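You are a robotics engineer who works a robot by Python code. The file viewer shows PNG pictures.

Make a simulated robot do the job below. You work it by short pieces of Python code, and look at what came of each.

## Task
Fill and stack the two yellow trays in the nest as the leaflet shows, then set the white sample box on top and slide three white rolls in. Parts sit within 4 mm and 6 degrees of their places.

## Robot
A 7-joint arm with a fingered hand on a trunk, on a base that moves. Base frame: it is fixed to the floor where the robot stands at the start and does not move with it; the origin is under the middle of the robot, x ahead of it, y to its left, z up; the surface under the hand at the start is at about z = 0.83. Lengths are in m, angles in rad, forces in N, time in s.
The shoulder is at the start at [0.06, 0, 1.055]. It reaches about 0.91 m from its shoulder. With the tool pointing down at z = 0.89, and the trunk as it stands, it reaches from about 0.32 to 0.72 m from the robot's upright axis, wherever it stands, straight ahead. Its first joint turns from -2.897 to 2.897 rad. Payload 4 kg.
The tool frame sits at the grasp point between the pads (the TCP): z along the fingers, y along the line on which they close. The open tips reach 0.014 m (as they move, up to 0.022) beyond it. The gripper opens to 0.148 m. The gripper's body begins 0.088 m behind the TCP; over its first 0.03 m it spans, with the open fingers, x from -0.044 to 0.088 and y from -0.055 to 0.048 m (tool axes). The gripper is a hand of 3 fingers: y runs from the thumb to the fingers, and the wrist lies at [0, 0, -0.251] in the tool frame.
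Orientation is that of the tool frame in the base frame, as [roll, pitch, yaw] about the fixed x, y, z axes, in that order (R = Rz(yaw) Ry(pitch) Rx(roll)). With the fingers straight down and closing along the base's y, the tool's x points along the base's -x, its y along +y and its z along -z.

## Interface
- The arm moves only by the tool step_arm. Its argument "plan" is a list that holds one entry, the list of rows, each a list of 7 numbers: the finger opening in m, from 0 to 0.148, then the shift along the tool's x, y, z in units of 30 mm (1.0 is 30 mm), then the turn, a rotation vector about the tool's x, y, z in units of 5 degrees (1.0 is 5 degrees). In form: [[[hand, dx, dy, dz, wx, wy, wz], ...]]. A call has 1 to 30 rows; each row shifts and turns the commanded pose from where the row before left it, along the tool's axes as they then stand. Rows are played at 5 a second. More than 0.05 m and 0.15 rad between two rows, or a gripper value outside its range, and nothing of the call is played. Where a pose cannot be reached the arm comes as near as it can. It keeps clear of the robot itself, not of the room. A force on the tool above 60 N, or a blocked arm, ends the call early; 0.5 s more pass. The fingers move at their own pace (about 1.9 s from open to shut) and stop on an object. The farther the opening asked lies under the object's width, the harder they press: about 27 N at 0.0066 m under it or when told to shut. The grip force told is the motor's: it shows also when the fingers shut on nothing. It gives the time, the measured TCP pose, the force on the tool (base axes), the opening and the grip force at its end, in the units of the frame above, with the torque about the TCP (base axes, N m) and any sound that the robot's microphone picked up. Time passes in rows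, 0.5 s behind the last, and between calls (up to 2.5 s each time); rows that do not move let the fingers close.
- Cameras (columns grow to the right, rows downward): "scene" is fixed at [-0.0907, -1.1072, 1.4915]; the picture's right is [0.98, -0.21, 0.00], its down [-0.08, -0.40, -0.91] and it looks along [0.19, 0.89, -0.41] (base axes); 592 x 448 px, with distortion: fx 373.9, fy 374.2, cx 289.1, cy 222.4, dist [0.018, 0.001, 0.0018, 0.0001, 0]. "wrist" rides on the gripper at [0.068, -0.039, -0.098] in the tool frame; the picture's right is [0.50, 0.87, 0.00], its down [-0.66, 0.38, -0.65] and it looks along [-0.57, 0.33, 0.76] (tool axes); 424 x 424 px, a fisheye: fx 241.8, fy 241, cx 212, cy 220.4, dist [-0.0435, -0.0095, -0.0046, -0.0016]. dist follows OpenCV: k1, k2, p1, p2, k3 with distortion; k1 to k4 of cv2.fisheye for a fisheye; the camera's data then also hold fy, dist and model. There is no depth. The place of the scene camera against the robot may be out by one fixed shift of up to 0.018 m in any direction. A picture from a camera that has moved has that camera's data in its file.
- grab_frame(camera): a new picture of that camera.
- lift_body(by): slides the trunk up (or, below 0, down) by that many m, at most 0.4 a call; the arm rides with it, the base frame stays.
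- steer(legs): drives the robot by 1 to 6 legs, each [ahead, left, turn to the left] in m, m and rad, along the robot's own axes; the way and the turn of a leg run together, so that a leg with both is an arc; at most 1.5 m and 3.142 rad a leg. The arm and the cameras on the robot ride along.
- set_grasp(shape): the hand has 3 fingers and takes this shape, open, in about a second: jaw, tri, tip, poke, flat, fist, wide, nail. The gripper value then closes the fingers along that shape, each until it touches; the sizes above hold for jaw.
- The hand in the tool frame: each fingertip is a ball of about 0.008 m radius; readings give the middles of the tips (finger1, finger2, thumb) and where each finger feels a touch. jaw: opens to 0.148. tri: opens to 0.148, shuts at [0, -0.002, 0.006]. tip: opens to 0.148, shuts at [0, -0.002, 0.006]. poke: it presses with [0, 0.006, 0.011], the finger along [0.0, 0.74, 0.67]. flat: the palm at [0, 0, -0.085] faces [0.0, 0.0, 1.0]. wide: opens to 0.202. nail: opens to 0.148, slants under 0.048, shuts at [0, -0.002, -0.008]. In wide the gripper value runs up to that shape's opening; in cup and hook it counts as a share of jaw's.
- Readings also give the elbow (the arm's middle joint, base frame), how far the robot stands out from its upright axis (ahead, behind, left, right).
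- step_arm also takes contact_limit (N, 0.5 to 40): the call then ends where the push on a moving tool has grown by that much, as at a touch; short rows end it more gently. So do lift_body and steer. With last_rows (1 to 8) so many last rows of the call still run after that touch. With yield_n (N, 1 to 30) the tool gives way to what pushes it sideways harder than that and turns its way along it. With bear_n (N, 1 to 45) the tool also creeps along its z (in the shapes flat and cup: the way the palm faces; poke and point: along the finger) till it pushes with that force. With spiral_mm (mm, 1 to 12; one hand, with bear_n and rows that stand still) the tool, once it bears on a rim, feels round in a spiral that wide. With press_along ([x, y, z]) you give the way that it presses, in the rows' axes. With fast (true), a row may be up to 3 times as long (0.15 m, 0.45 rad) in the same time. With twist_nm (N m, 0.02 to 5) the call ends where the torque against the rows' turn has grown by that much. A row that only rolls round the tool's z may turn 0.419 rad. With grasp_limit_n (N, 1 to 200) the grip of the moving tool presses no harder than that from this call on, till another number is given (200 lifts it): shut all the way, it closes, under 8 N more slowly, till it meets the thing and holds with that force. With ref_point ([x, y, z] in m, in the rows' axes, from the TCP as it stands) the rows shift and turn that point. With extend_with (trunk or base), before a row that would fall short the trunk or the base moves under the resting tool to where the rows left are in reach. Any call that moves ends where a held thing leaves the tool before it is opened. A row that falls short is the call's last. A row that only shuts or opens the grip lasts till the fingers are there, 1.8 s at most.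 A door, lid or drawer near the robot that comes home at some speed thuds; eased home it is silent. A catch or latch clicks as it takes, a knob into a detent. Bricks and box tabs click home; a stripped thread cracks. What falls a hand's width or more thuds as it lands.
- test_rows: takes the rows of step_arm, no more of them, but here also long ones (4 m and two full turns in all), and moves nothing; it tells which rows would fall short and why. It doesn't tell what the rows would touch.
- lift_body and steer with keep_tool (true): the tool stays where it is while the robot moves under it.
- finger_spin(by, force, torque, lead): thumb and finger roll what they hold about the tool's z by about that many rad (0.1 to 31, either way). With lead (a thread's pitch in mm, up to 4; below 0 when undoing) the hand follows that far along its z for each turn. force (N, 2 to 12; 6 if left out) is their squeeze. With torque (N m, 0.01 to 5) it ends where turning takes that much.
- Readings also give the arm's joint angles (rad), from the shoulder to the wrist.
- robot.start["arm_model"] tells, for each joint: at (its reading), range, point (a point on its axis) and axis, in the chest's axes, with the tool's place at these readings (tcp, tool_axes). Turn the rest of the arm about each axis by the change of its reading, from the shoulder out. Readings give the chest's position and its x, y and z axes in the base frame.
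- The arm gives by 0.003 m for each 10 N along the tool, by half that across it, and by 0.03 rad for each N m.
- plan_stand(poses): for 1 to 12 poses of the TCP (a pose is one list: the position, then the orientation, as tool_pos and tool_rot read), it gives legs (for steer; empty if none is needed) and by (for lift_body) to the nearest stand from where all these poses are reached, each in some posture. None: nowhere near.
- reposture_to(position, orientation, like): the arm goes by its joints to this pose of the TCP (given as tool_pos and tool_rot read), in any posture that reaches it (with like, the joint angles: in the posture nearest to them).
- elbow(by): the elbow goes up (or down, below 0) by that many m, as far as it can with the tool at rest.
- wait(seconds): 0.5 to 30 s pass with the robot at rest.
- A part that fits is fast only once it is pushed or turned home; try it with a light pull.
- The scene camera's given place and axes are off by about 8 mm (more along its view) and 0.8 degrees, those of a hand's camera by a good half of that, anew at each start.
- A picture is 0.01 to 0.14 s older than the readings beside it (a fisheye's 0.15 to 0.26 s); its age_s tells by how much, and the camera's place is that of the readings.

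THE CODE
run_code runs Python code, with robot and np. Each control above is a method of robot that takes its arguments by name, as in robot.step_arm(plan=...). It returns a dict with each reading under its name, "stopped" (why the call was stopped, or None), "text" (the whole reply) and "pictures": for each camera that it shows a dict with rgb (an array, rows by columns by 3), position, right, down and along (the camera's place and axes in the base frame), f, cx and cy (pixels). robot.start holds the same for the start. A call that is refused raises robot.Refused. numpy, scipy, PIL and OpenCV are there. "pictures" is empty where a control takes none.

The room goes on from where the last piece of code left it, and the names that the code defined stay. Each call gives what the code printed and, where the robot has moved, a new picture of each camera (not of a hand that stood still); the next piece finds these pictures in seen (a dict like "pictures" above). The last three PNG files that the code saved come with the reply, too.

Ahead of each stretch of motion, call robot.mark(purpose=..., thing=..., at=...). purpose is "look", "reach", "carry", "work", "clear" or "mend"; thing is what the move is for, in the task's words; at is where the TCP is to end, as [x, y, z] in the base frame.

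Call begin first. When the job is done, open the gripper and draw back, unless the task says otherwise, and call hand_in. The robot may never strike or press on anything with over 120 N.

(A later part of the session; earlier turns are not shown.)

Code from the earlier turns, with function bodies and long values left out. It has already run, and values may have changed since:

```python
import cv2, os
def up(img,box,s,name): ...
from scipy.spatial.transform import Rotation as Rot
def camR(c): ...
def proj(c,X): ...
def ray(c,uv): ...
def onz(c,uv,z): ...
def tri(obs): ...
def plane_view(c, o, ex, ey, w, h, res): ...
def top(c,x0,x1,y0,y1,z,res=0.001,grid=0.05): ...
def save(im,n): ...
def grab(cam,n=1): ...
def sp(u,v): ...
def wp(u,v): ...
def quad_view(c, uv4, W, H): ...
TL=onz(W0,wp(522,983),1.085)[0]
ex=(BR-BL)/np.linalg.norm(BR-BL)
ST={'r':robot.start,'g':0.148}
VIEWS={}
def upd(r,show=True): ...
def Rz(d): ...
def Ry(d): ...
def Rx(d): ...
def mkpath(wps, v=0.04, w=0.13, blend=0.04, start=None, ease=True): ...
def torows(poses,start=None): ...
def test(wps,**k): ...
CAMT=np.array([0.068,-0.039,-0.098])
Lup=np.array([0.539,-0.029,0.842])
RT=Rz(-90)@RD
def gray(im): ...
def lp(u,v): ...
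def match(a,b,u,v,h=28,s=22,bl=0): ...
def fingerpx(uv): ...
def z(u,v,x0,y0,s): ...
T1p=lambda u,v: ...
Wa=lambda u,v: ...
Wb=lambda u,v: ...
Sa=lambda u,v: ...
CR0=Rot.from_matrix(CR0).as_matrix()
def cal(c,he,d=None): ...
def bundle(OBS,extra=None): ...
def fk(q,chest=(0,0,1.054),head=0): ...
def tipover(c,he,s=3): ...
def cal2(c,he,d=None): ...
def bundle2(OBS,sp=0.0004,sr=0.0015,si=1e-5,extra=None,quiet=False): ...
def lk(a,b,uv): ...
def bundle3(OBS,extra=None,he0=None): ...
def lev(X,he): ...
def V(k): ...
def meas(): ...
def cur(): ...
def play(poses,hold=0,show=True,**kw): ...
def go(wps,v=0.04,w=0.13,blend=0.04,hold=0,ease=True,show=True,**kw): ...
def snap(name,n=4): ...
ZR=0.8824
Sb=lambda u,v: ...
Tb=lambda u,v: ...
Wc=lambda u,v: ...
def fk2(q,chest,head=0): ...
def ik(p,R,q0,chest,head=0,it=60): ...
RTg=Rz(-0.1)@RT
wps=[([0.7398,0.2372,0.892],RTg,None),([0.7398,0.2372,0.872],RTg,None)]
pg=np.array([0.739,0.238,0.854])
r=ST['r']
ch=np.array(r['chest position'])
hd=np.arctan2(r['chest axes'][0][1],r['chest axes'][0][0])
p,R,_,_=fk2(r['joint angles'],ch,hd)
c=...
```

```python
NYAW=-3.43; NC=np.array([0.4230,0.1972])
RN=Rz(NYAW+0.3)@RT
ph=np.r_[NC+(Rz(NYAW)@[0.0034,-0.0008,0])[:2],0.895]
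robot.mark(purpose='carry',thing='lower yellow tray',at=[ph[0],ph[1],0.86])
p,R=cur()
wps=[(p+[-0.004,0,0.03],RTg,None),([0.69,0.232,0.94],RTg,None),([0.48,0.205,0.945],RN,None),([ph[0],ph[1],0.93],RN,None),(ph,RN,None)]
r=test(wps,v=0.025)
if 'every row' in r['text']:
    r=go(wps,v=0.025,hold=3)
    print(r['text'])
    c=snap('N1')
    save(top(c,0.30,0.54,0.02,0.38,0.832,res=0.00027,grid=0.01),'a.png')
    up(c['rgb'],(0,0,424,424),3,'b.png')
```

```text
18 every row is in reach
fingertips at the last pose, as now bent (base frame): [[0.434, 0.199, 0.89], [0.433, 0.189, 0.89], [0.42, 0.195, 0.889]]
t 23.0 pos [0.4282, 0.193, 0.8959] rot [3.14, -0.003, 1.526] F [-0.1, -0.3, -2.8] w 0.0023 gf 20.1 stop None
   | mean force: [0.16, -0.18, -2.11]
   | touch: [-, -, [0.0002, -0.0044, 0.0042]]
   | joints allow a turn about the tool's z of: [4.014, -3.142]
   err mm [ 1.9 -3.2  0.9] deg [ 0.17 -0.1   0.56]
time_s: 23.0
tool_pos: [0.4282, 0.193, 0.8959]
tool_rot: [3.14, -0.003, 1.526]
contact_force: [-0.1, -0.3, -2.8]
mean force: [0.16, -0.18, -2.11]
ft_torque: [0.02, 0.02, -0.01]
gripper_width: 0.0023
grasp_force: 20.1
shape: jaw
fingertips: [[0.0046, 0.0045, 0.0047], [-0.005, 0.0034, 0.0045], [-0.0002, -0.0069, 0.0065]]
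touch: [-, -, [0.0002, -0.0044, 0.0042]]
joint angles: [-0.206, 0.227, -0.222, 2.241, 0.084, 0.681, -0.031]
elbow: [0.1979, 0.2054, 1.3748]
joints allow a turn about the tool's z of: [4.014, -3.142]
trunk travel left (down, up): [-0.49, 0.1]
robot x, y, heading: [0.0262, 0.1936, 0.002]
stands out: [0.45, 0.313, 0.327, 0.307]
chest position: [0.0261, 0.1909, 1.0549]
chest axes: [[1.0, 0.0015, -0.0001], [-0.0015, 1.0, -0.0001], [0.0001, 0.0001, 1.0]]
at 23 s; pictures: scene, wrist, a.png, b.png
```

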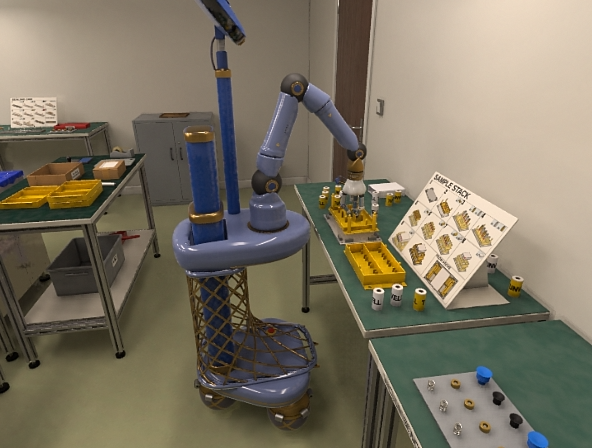

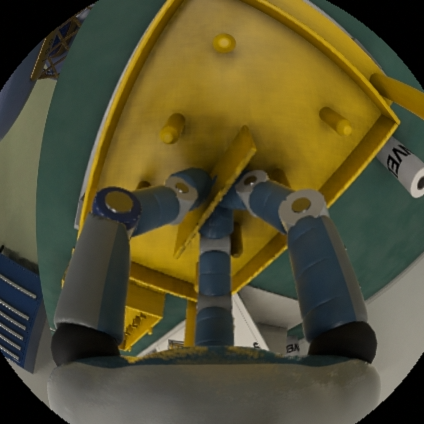

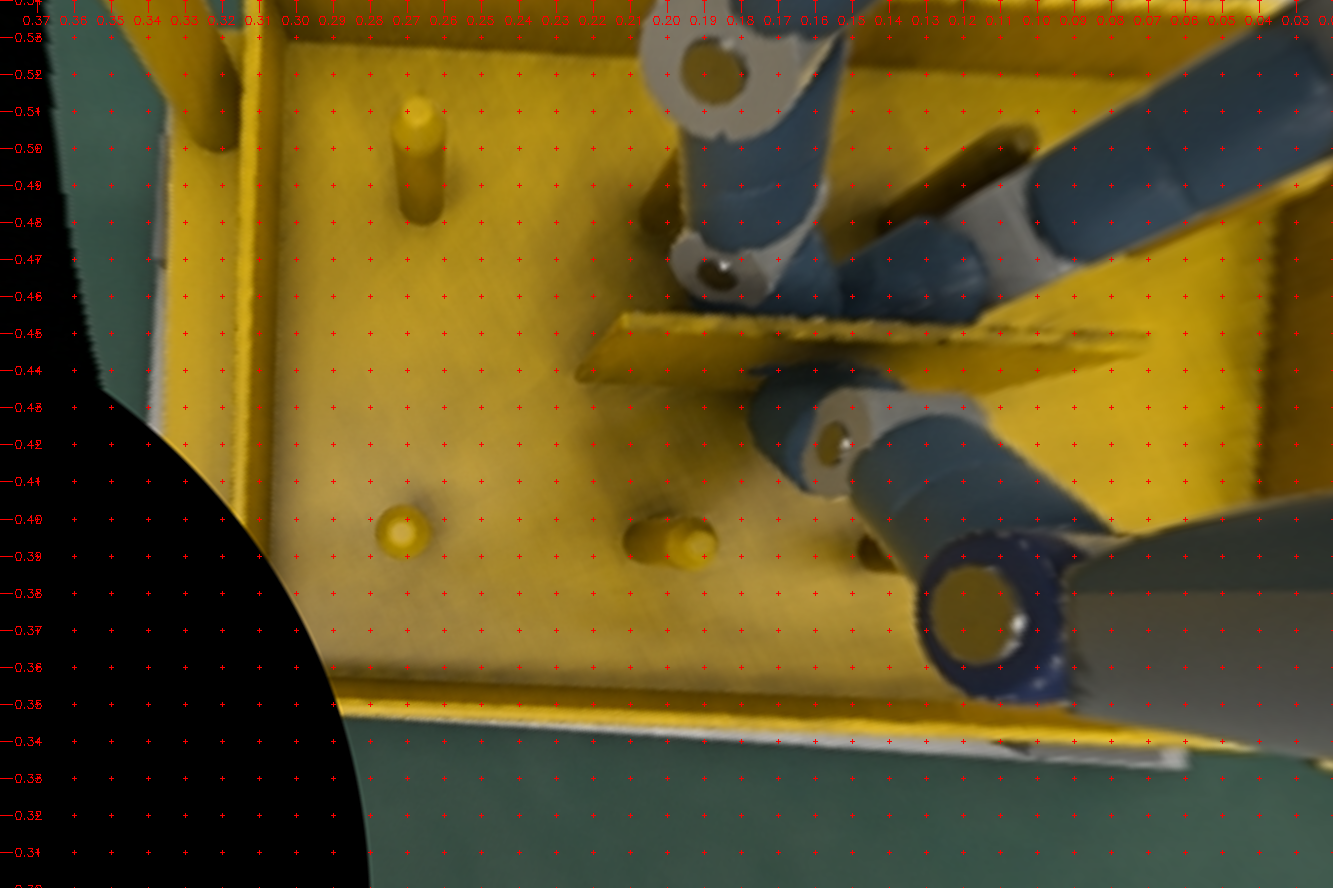

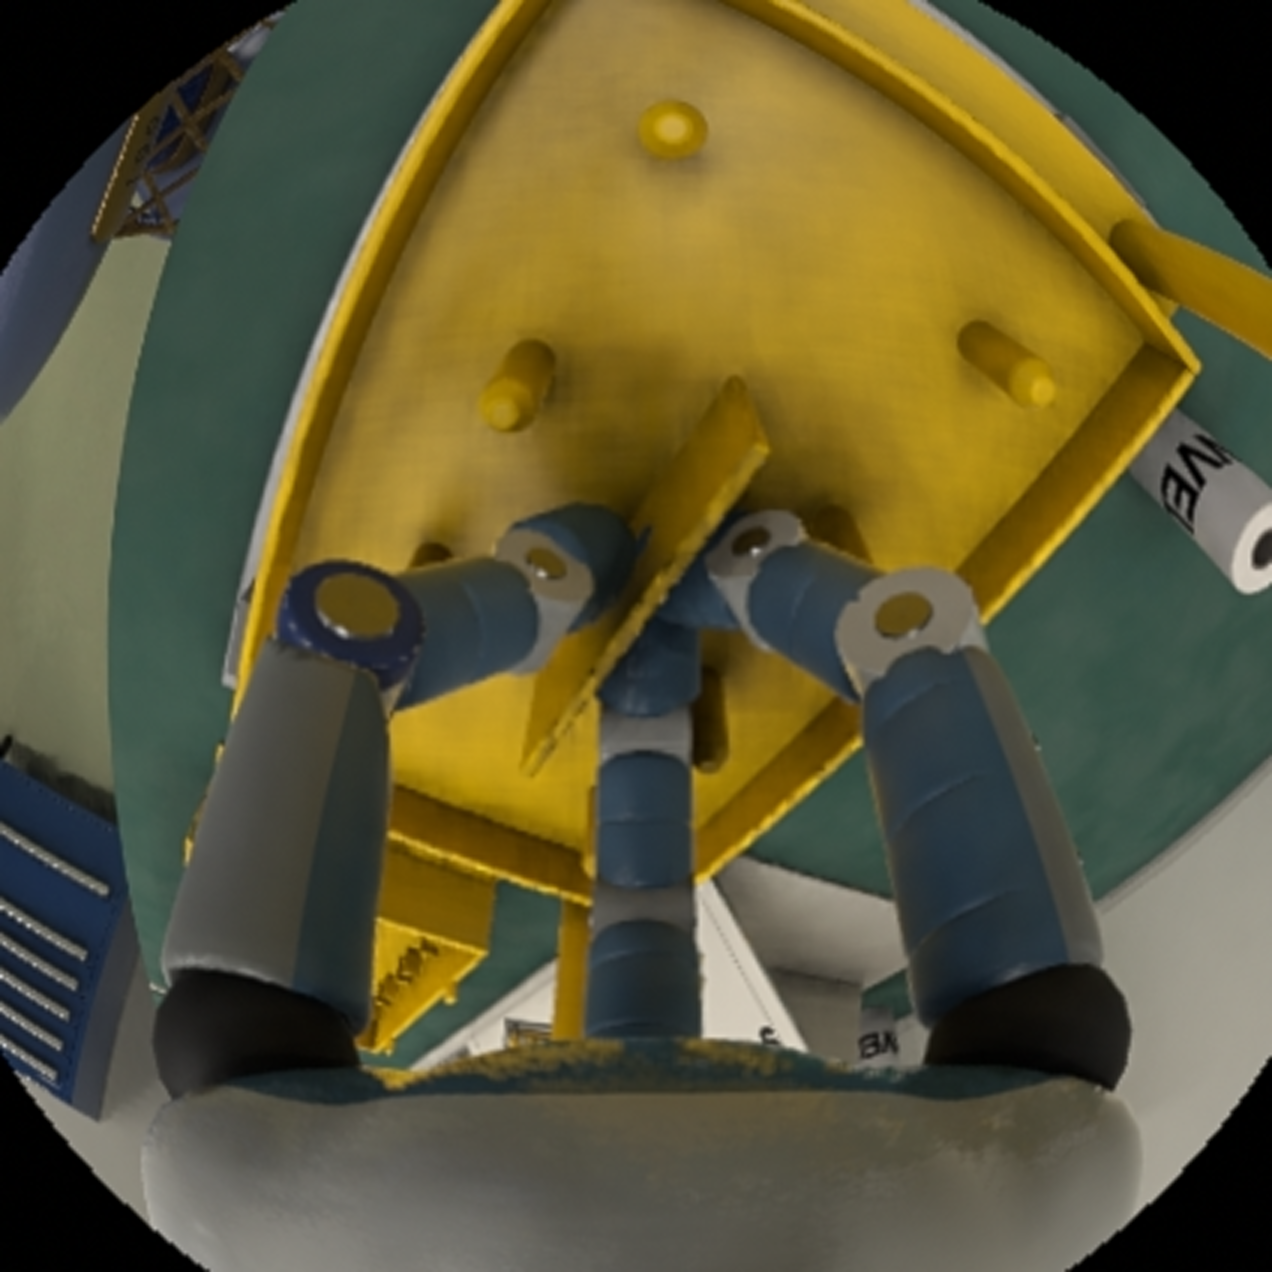

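```python
ST['cmd']=meas(); p,R=cur()
R2=Rz(-0.8)@R; p2=p+[-0.0007,0.003,0]
go([([p2[0],p2[1],0.877],R2,None)],v=0.008,hold=1)
e=np.r_[p2[:2],0.877]-meas()[0]; e[2]=0
ST['cmd']=meas()
r=go([([p2[0],p2[1],0.874],R2,None),([p2[0],p2[1],0.855],R2,None)],v=0.003,blend=0,ease=False,contact_limit=4)
print(r['text'])
```

```text
t 24.6 pos [0.4282, 0.1979, 0.8767] rot [3.139, -0.003, 1.508] F [0.5, -0.9, -1.4] w 0.0023 gf 20.0 stop None
   | touch: [-, -, [0.0005, -0.0038, 0.0052]]
   | joints allow a turn about the tool's z of: [4.014, -4.189]
   err mm [ 0.7  1.9 -0.3] deg [-0.   -0.06 -0.23]
t 26.3 pos [0.4269, 0.1959, 0.8654] rot [3.14, -0.003, 1.508] F [-0.3, 2.0, -0.2] w 0.0025 gf 20.2 stop stopped in row 6: the force on the tool changed by as much as was asked; the commanded pose now lies on the row's line, as far along as the tool got
   | touch: [-, -, [0.0002, -0.004, 0.006]]
   | joints allow a turn about the tool's z of: [4.014, -4.189]
   | stopped in row 6: the force on the tool changed by as much as was asked; the commanded pose now lies on the row's line, as far along as the tool got
   err mm [-0.6 -0.1 10.4] deg [-0.   -0.   -0.23]
time_s: 26.3
tool_pos: [0.4269, 0.1959, 0.8654]
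tool_rot: [3.14, -0.003, 1.508]
contact_force: [-0.3, 2.0, -0.2]
ft_torque: [-0.02, 0.03, -0.04]
gripper_width: 0.0025
grasp_force: 20.2
shape: jaw
fingertips: [[0.0046, 0.0045, 0.0047], [-0.005, 0.0034, 0.0045], [-0.0002, -0.0069, 0.0065]]
touch: [-, -, [0.0002, -0.004, 0.006]]
joint angles: [-0.199, 0.295, -0.208, 2.267, 0.113, 0.588, -0.03]
elbow: [0.2176, 0.2098, 1.3684]
joints allow a turn about the tool's z of: [4.014, -4.189]
trunk travel left (down, up): [-0.49, 0.1]
robot x, y, heading: [0.0262, 0.1936, 0.002]
stands out: [0.45, 0.313, 0.327, 0.307]
chest position: [0.0261, 0.1911, 1.0549]
chest axes: [[1.0, 0.0015, -0.0001], [-0.0015, 1.0, -0.0003], [0.0001, 0.0003, 1.0]]
stopped in row 6: the force on the tool changed by as much as was asked; the commanded pose now lies on the row's line, as far along as the tool got
at 26 s; pictures: scene, wrist
```

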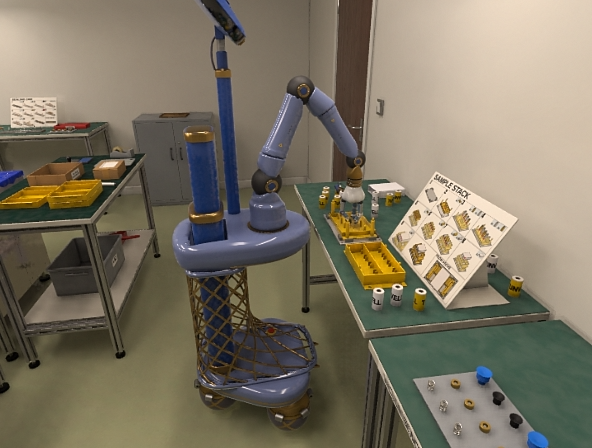

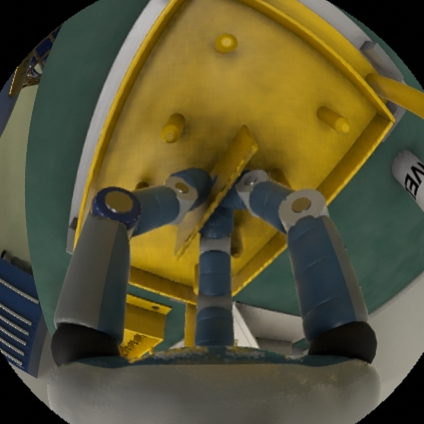

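```python
r=upd(robot.wait(seconds=0.6)); print(r['ft_torque'])
c=snap('N2')
save(top(c,0.30,0.54,0.02,0.38,0.832,res=0.00027,grid=0.01),'a.png')
S=grab('scene',8); up(S['rgb'],(315,195,395,260),14,'b.png')
up(c['rgb'],(0,0,424,424),3,'c.png')
```

```text
t 26.9 pos [0.4269, 0.196, 0.8654] rot [3.14, -0.003, 1.508] F [-0.4, 2.3, 0.1] w 0.0025 gf 19.5 stop None
   | mean force: [0.14, 2.1, -0.02]
   | touch: [-, -, [0.0001, -0.0036, 0.0056]]
[-0.06, 0.03, -0.04]
at 27 s; pictures: scene, wrist, a.png, b.png, c.png
```

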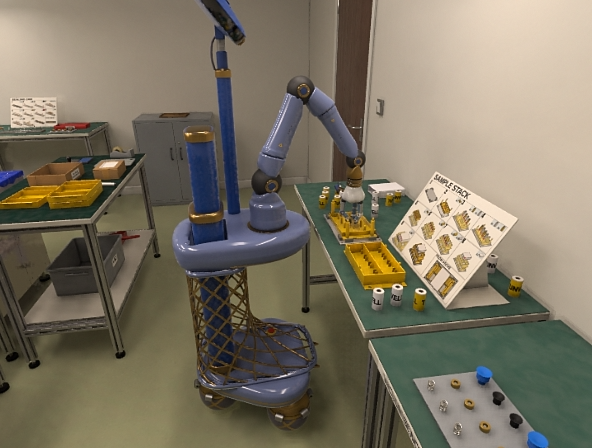

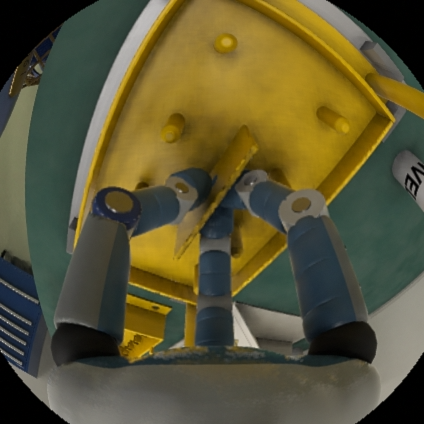

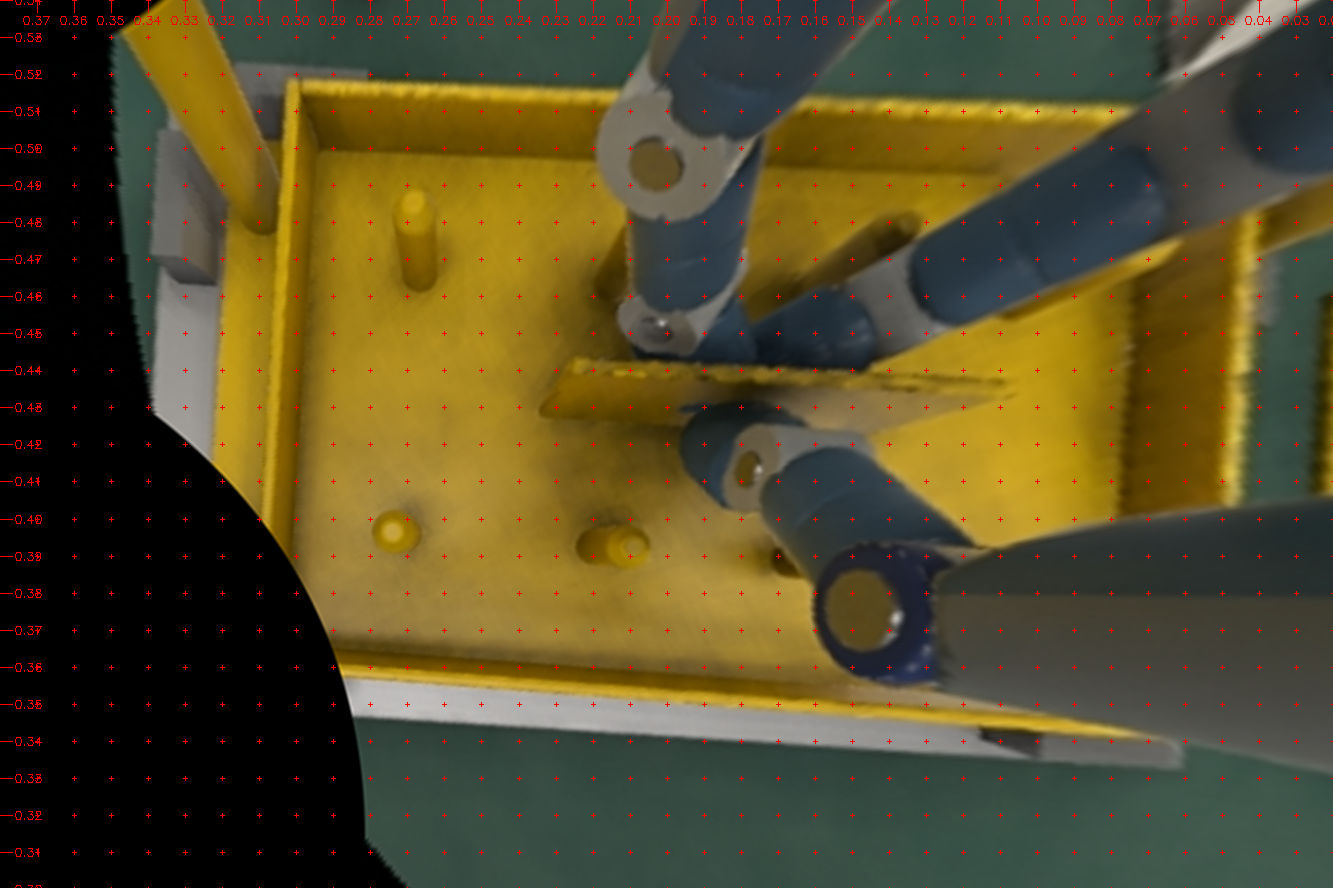

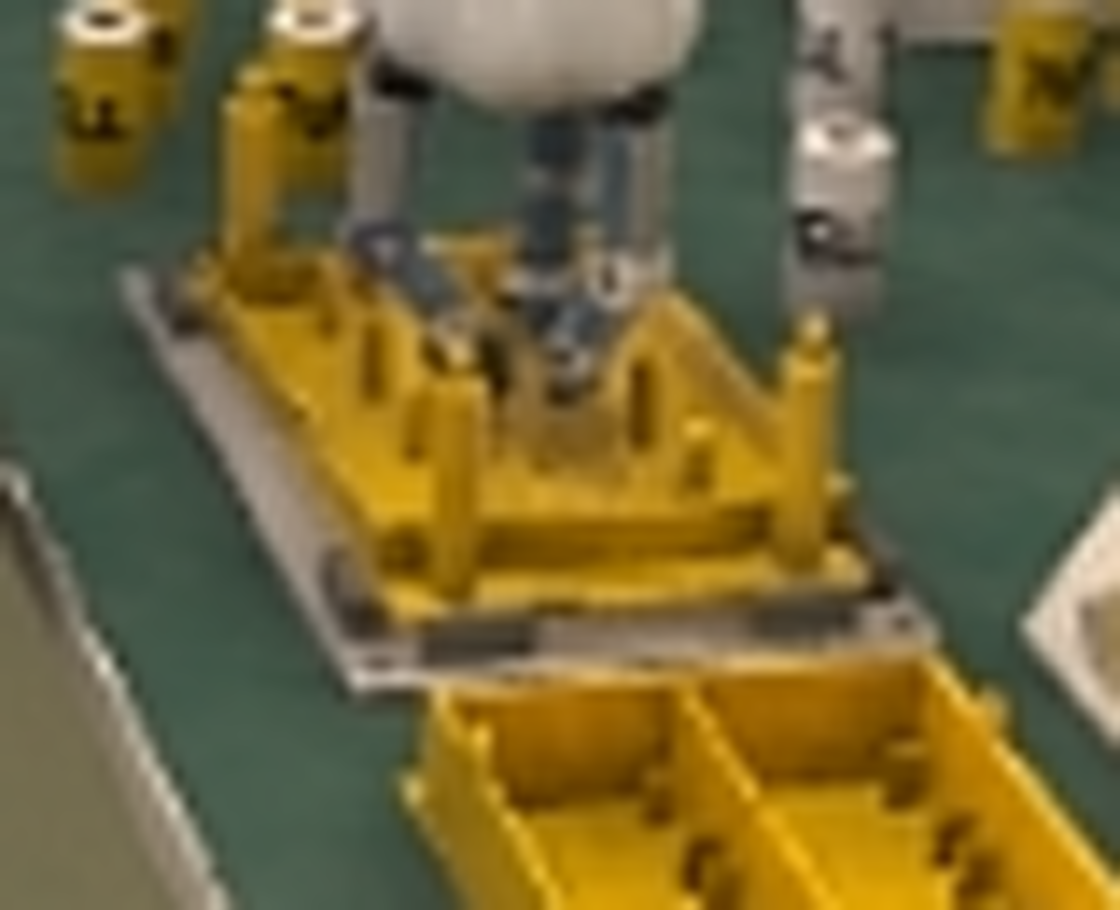

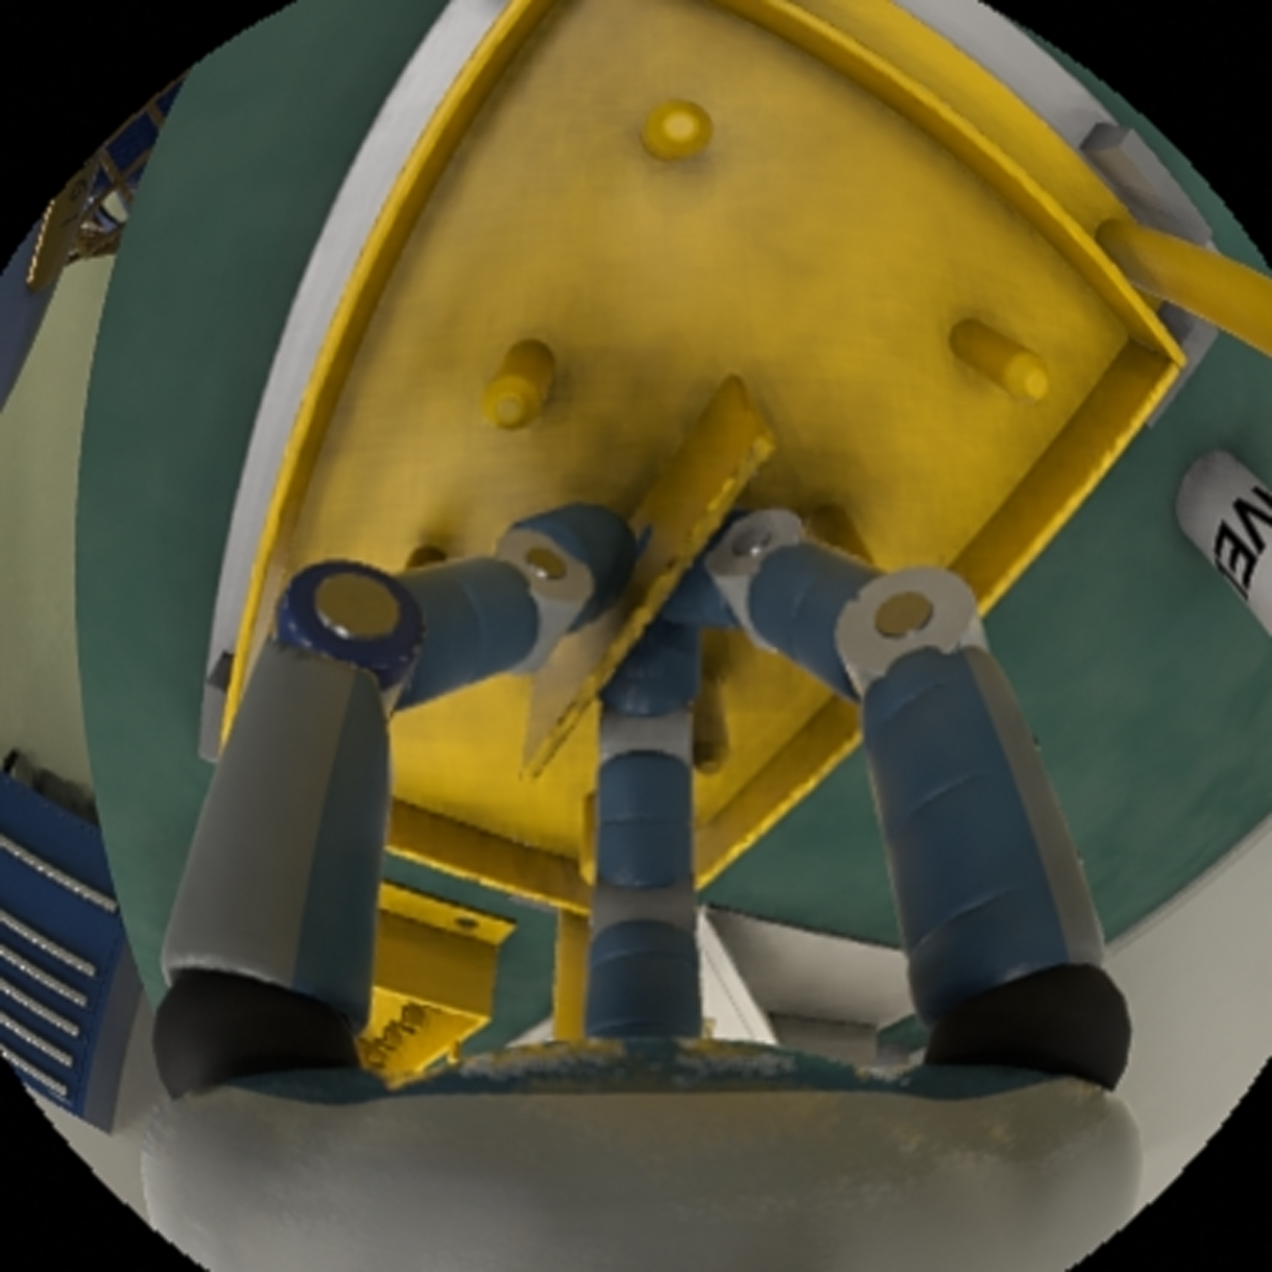

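```python
ST['cmd']=meas(); p,R=cur()
r=go([(p+[0.0006,0.002,-0.0005],R,None),(p+[0.0006,0.002,-0.010],R,None)],v=0.002,blend=0,ease=False,contact_limit=4,hold=0)
r=upd(robot.wait(seconds=0.5)); print(r['ft_torque'])
c=snap('N3')
save(top(c,0.30,0.54,0.02,0.38,0.832,res=0.00027,grid=0.01),'a.png')
S=grab('scene',8); up(S['rgb'],(315,195,395,260),14,'b.png')
```

```text
t 28.5 pos [0.4274, 0.1969, 0.8624] rot [3.14, -0.003, 1.508] F [0.0, 0.6, -2.2] w 0.0025 gf 20.1 stop stopped in row 5: the force on the tool changed by as much as was asked; the commanded pose now lies on the row's line, as far along as the tool got
   | touch: [-, -, [0.0002, -0.0045, 0.0061]]
   | joints allow a turn about the tool's z of: [4.014, -4.189]
   | stopped in row 5: the force on the tool changed by as much as was asked; the commanded pose now lies on the row's line, as far along as the tool got
   err mm [-0.1 -1.1  7. ] deg [ 0. -0.  0.]
t 29.0 pos [0.4275, 0.1969, 0.8624] rot [3.14, -0.003, 1.508] F [-0.2, -0.6, -0.7] w 0.0025 gf 20.0 stop None
   | mean force: [-0.53, 0.04, -1.38]
   | touch: [-, -, [-0.0004, -0.0036, 0.0065]]
[0.03, 0.04, 0.02]
at 29 s; pictures: scene, wrist, a.png, b.png
```

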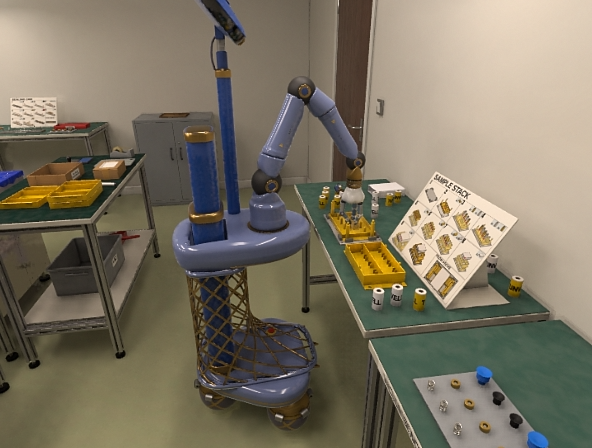

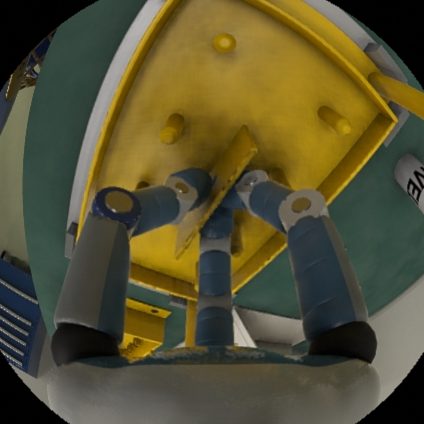

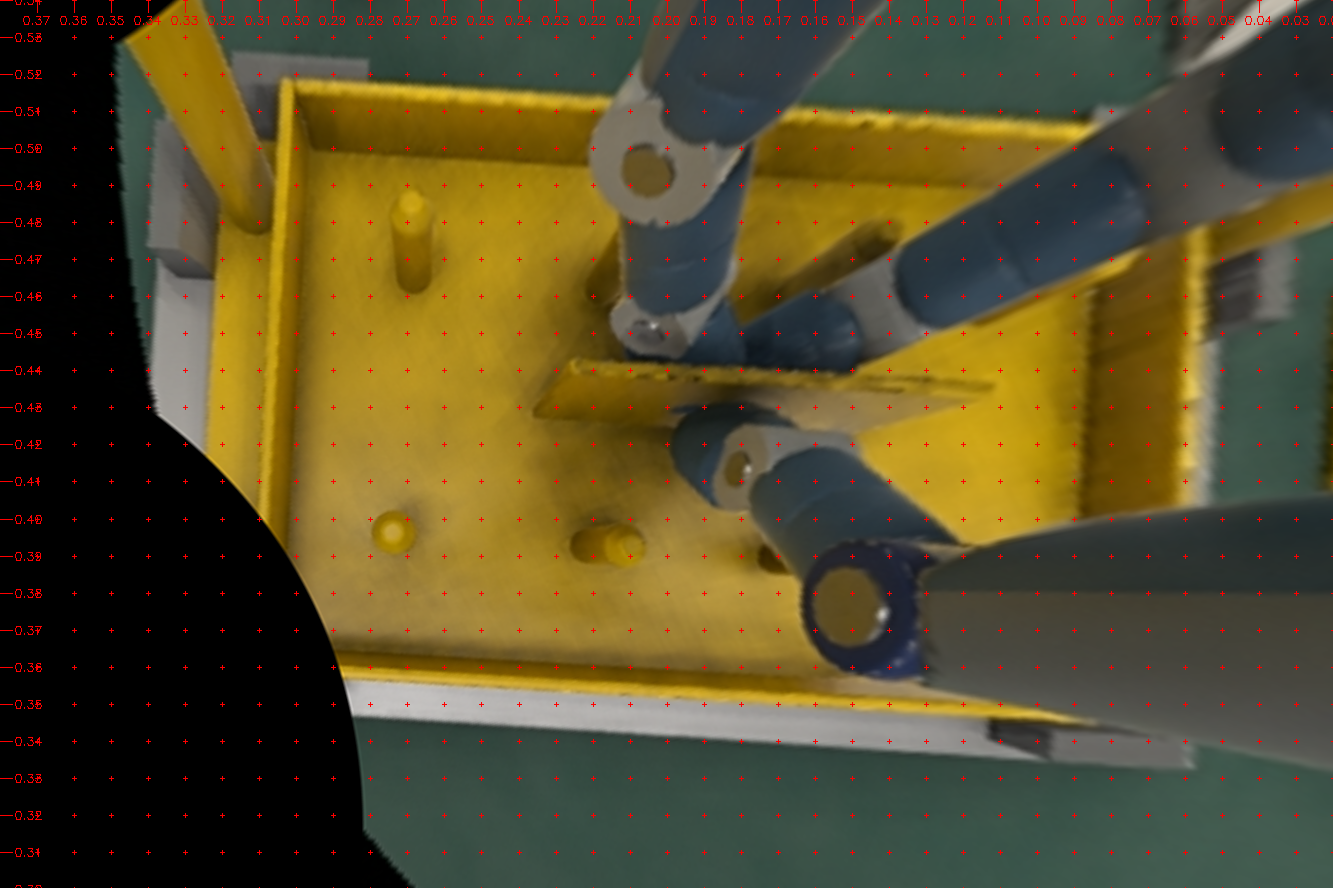

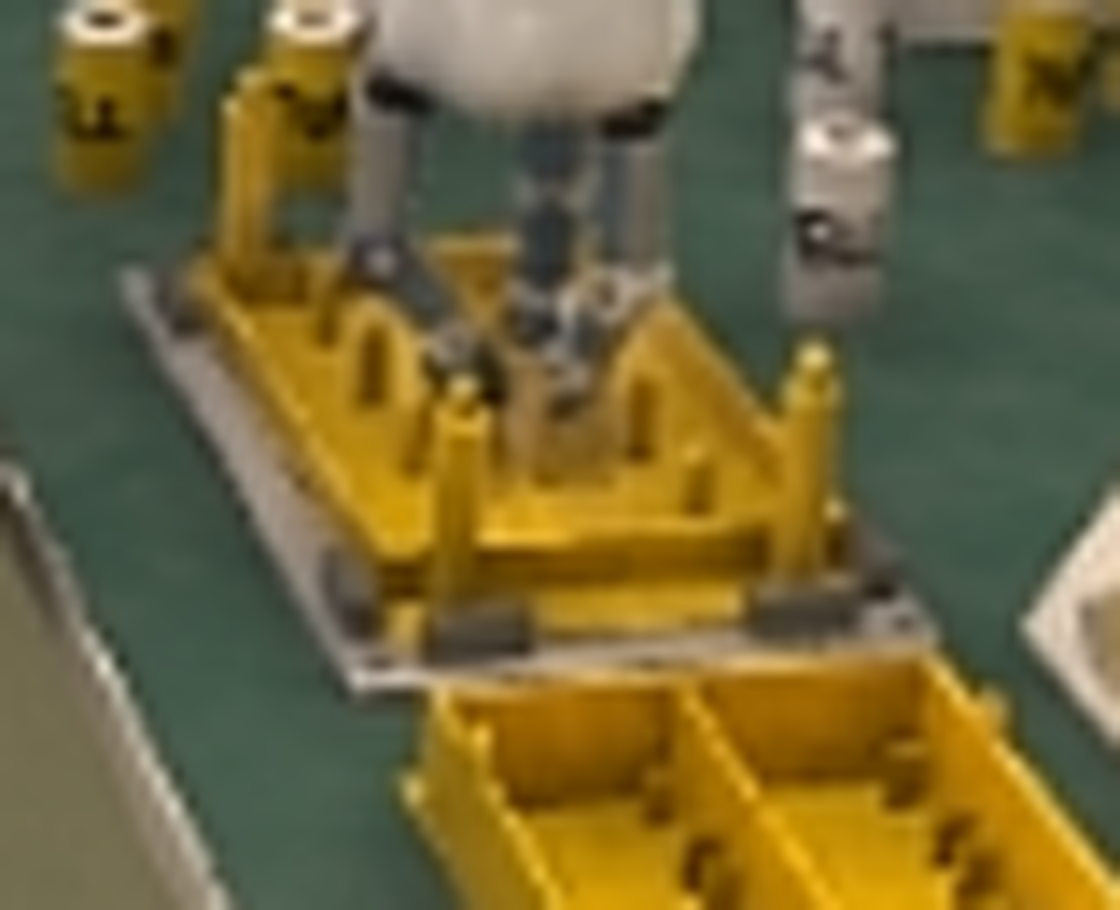

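```python
ST['cmd']=meas(); p,R=cur()
r=go([(p+[0,0,-0.004],R,None)],v=0.002,blend=0,ease=False,contact_limit=4)
robot.mark(purpose='clear',thing='lower yellow tray',at=[p[0],p[1],0.95])
ST['cmd']=meas(); p,R=cur()
play([(p,R,0.026)],hold=1)
go([(p+[0,0,0.04],R,0.026),([p[0],p[1]+0.015,0.96],R,0.042)],v=0.025,hold=3)
c=snap('N4')
save(top(c,0.30,0.54,0.02,0.38,0.8345,res=0.00027,grid=0.01),'a.png')
```

```text
t 30.0 pos [0.4276, 0.197, 0.8624] rot [3.14, -0.003, 1.508] F [-0.7, -0.2, -0.8] w 0.0025 gf 20.1 stop stopped in row 2: the force on the tool changed by as much as was asked; the commanded pose now lies on the row's line, as far along as the tool got
   | touch: [-, -, [0.0002, -0.0034, 0.0056]]
   | joints allow a turn about the tool's z of: [4.014, -4.189]
   | stopped in row 2: the force on the tool changed by as much as was asked; the commanded pose now lies on the row's line, as far along as the tool got
   err mm [0.1 0.1 4. ] deg [ 0. -0.  0.]
t 32.1 pos [0.4266, 0.197, 0.8603] rot [3.139, -0.003, 1.508] F [-0.7, 0.4, 0.3] w 0.0254 gf 0.2 stop None
   | mean force: [0.23, -0.01, 0.21]
   | joints allow a turn about the tool's z of: [4.014, -4.189]
   err mm [-1.   0.  -2.1] deg [-0.   -0.06 -0.  ]
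t 34.0 pos [0.4274, 0.2135, 0.9602] rot [3.139, -0.003, 1.508] F [0.5, 0.7, -0.6] w 0.0412 gf 0.2 stop None
   | mean force: [0.17, 0.25, -0.14]
   | joints allow a turn about the tool's z of: [2.967, -3.142]
   err mm [-0.2  1.5  0.2] deg [-0.   -0.06 -0.  ]
at 34 s; pictures: scene, wrist, a.png
```

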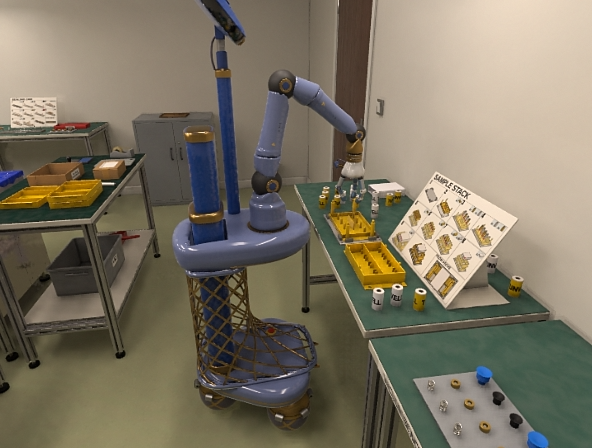

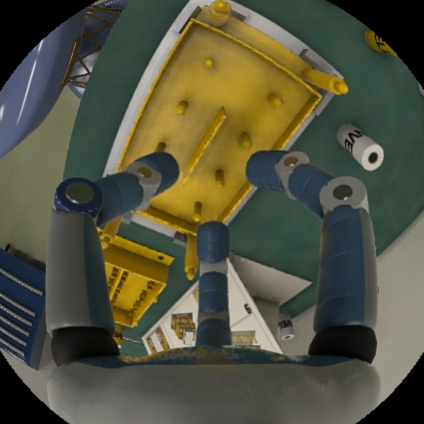

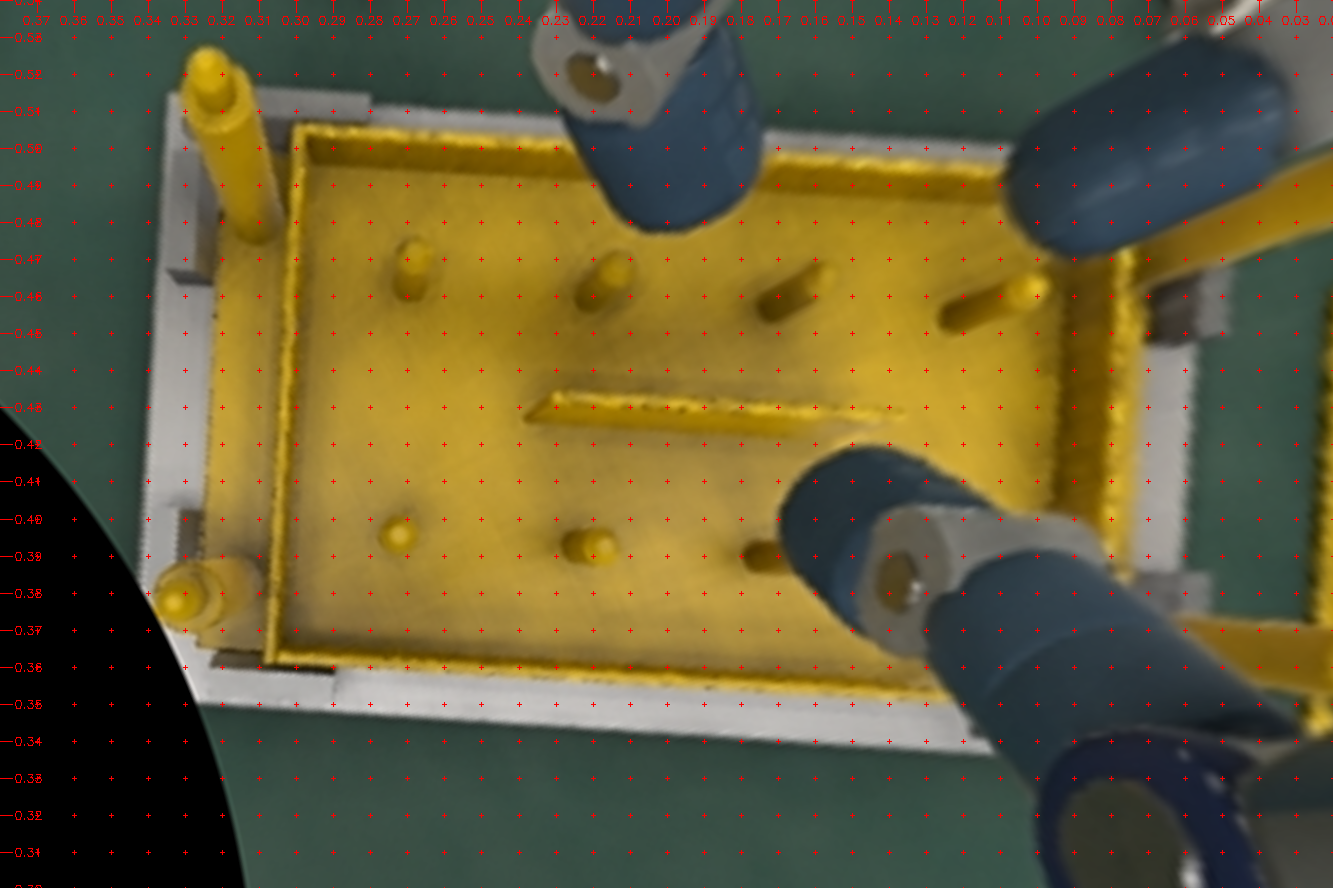

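```python
RB=Rz(NYAW+60)@RT
def findroll(c,xy,zt=None,rad=0.012,show=False):
    zt=ZR if zt is None else zt
    res=0.00025; h=0.02+rad
    im=top(c,xy[0]-h,xy[0]+h,xy[1]-h,xy[1]+h,zt,res=res,grid=0).astype(np.float32)
    g=im[...,2]
    n=int(0.0135/res); yy,xx=np.mgrid[-n:n+1,-n:n+1]*res; rr=np.hypot(xx,yy)
    T=np.where(rr<0.0058,-1/(rr<0.0058).sum(),0)+np.where((rr>0.0062)&(rr<0.0125),1/((rr>0.0062)&(rr<0.0125)).sum(),0)
    M=cv2.filter2D(g,-1,T.astype(np.float32))
    N=g.shape[0]; yy,xx=(np.mgrid[:N,:N]-h/res)*res
    M[np.hypot(xx,yy)>rad]=-999
    j,i=np.unravel_index(M.argmax(),M.shape)
    # refine on the hole's rim
    cx,cy=float(i),float(j); a=np.linspace(0,2*np.pi,48,endpoint=False); rs=np.arange(0.002,0.0105,res/2)/res
    for it in range(3):
        pr=cv2.remap(g,(cx+np.cos(a)[:,None]*rs).astype(np.float32),(cy+np.sin(a)[:,None]*rs).astype(np.float32),cv2.INTER_LINEAR)
        lo=pr[:,:6].mean(); hi=np.median(pr[:,-10:].mean(1)); th=lo+0.6*(hi-lo)
        ok=pr[:,-10:].mean(1)>lo+0.8*(hi-lo)
        k=(pr>th).argmax(1); e=rs[k]
        A=np.c_[np.cos(a),np.sin(a),np.ones_like(a)]
        s=np.linalg.lstsq(A[ok],e[ok],rcond=None)[0]; cx+=s[0]; cy+=s[1]
    out=np.array([xy[0]+h-cy*res,xy[1]+h-cx*res])
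    return out,round(float(M.max()),1),round(float(s[2]*res*2000),1),int(ok.sum())
ROLL={'Y1':(0.371,0.432),'Y2':(0.402,0.4915),'Y3':(0.4245,0.548),'Y4':(0.4385,0.4215),'W5':(0.484,0.476),'Y6':(0.488,0.559),'Y7':(0.5243,0.408),'W8':(0.539,0.485),'W9':(0.563,0.544),
      'Wa':(0.561,0.280),'Wb':(0.6285,0.430),'Yf1':(0.6825,0.394),'Yf2':(0.7375,0.4215),'Wr1':(0.3148,-0.312),'Wr2':(0.3737,-0.3053),'Yr3':(0.4258,-0.339),'Wh1':(0.7526,-0.0827),'Wh2':(0.748,-0.2105),'Yh3':(0.7275,-0.338)}
ROLL={k:np.array(v) for k,v in ROLL.items()}
print(findroll(V('N4'),ROLL['Wa']),findroll(V('T1b'),ROLL['Wa']))
robot.mark(purpose='reach',thing='yellow roll',at=[*ROLL['Y1'],0.879])
ST['cmd']=meas()
go([([*ROLL['Y1'],0.955],RB,0.042),([*ROLL['Y1'],0.925],RB,0.042)],hold=3)
c=snap('Y1h')
for k in ['Y1','Y2','Y3','Y4','W5','Y6','Y7','W8','W9','Wa','Wb','Yf1','Yf2']: print(k,ROLL[k],findroll(c,ROLL[k]))
up(c['rgb'],(0,0,424,424),3,'a.png')
```

```text
(array([0.5655, 0.2837]), 137.8, 13.2, 48) (array([0.5615, 0.2822]), 141.7, 13.0, 48)
t 36.9 pos [0.3713, 0.4307, 0.9236] rot [-3.14, 0.0, 2.556] F [-0.3, -0.1, 1.1] w 0.0413 gf 0.1 stop None
   | mean force: [0.23, -0.01, -0.15]
   | joints allow a turn about the tool's z of: [3.491, -3.665]
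   err mm [ 0.3 -1.3 -1.4] deg [-0.08  0.05 -0.12]
Traceback (most recent call last):
  File "code31", line 33, in <module>
    for k in ['Y1','Y2','Y3','Y4','W5','Y6','Y7','W8','W9','Wa','Wb','Yf1','Yf2']: print(k,ROLL[k],findroll(c,ROLL[k]))
                                                                                                   ~~~~~~~~^^^^^^^^^^^
  File "code31", line 12, in findroll
    M[np.hypot(xx,yy)>rad]=-999
    ~^^^^^^^^^^^^^^^^^^^^^
IndexError: boolean index did not match indexed array along axis 1; size of axis is 255 but size of corresponding boolean axis is 256
at 37 s; pictures: scene, wrist
```

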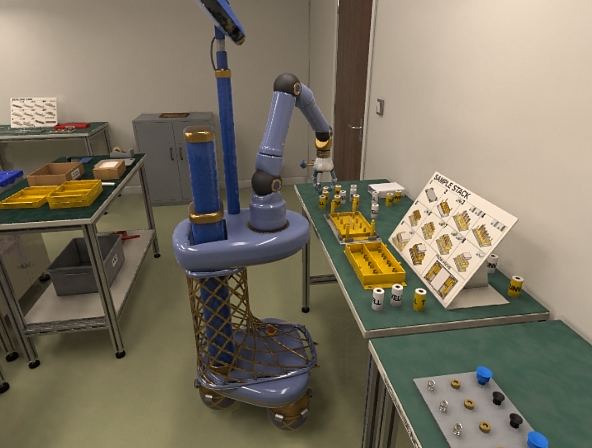

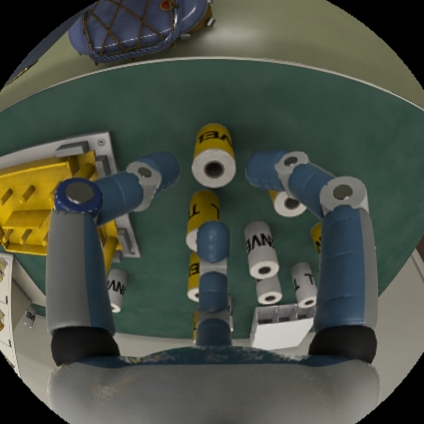

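```python
def plane_view(c,o,ex,ey,w,h,res):
    us,vs=np.meshgrid(np.arange(int(round(w/res)))*res,np.arange(int(round(h/res)))*res)
    X=np.asarray(o)+us[...,None]*np.asarray(ex)+vs[...,None]*np.asarray(ey)
    m=proj(c,X).astype(np.float32)
    return cv2.remap(c['rgb'],m[...,0],m[...,1],cv2.INTER_CUBIC)
c=V('Y1h')
for k in ['Y1','Y2','Y3','Y4','W5','Y6','Y7','W8','W9','Wa','Wb','Yf1','Yf2']: print(k,ROLL[k],findroll(c,ROLL[k]))
up(c['rgb'],(0,0,424,424),3,'a.png')
up(VIEWS['N4']['rgb'],(100,0,400,300),4,'b.png')
```

```text
Y1 [0.371 0.432] (array([0.3722, 0.4316]), 105.4, 13.3, 48)
Y2 [0.402  0.4915] (array([0.4027, 0.4893]), 79.7, 13.2, 28)
Y3 [0.4245 0.548 ] (array([0.4135, 0.5525]), 16.4, 5.7, 28)
Y4 [0.4385 0.4215] (array([0.4402, 0.4182]), 26.5, 13.3, 26)
W5 [0.484 0.476] (array([0.4851, 0.4745]), 123.9, 13.1, 48)
Y6 [0.488 0.559] (array([0.4814, 0.5435]), 4.5, 13.3, 29)
Y7 [0.5243 0.408 ] (array([0.5286, 0.4109]), 49.5, 14.6, 24)
W8 [0.539 0.485] (array([0.5427, 0.4875]), 120.5, 13.1, 48)
W9 [0.563 0.544] (array([0.566 , 0.5435]), 106.2, 12.8, 42)
Wa [0.561 0.28 ] (array([0.5632, 0.2742]), 48.4, 10.8, 28)
Wb [0.6285 0.43  ] (array([0.629 , 0.4286]), 23.5, 8.5, 25)
Yf1 [0.6825 0.394 ] (array([0.6966, 0.3952]), 18.5, 12.4, 25)
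Yf2 [0.7375 0.4215] (array([0.737, 0.409]), 2.6, 6.0, 27)
at 37 s; pictures: a.png, b.png
```

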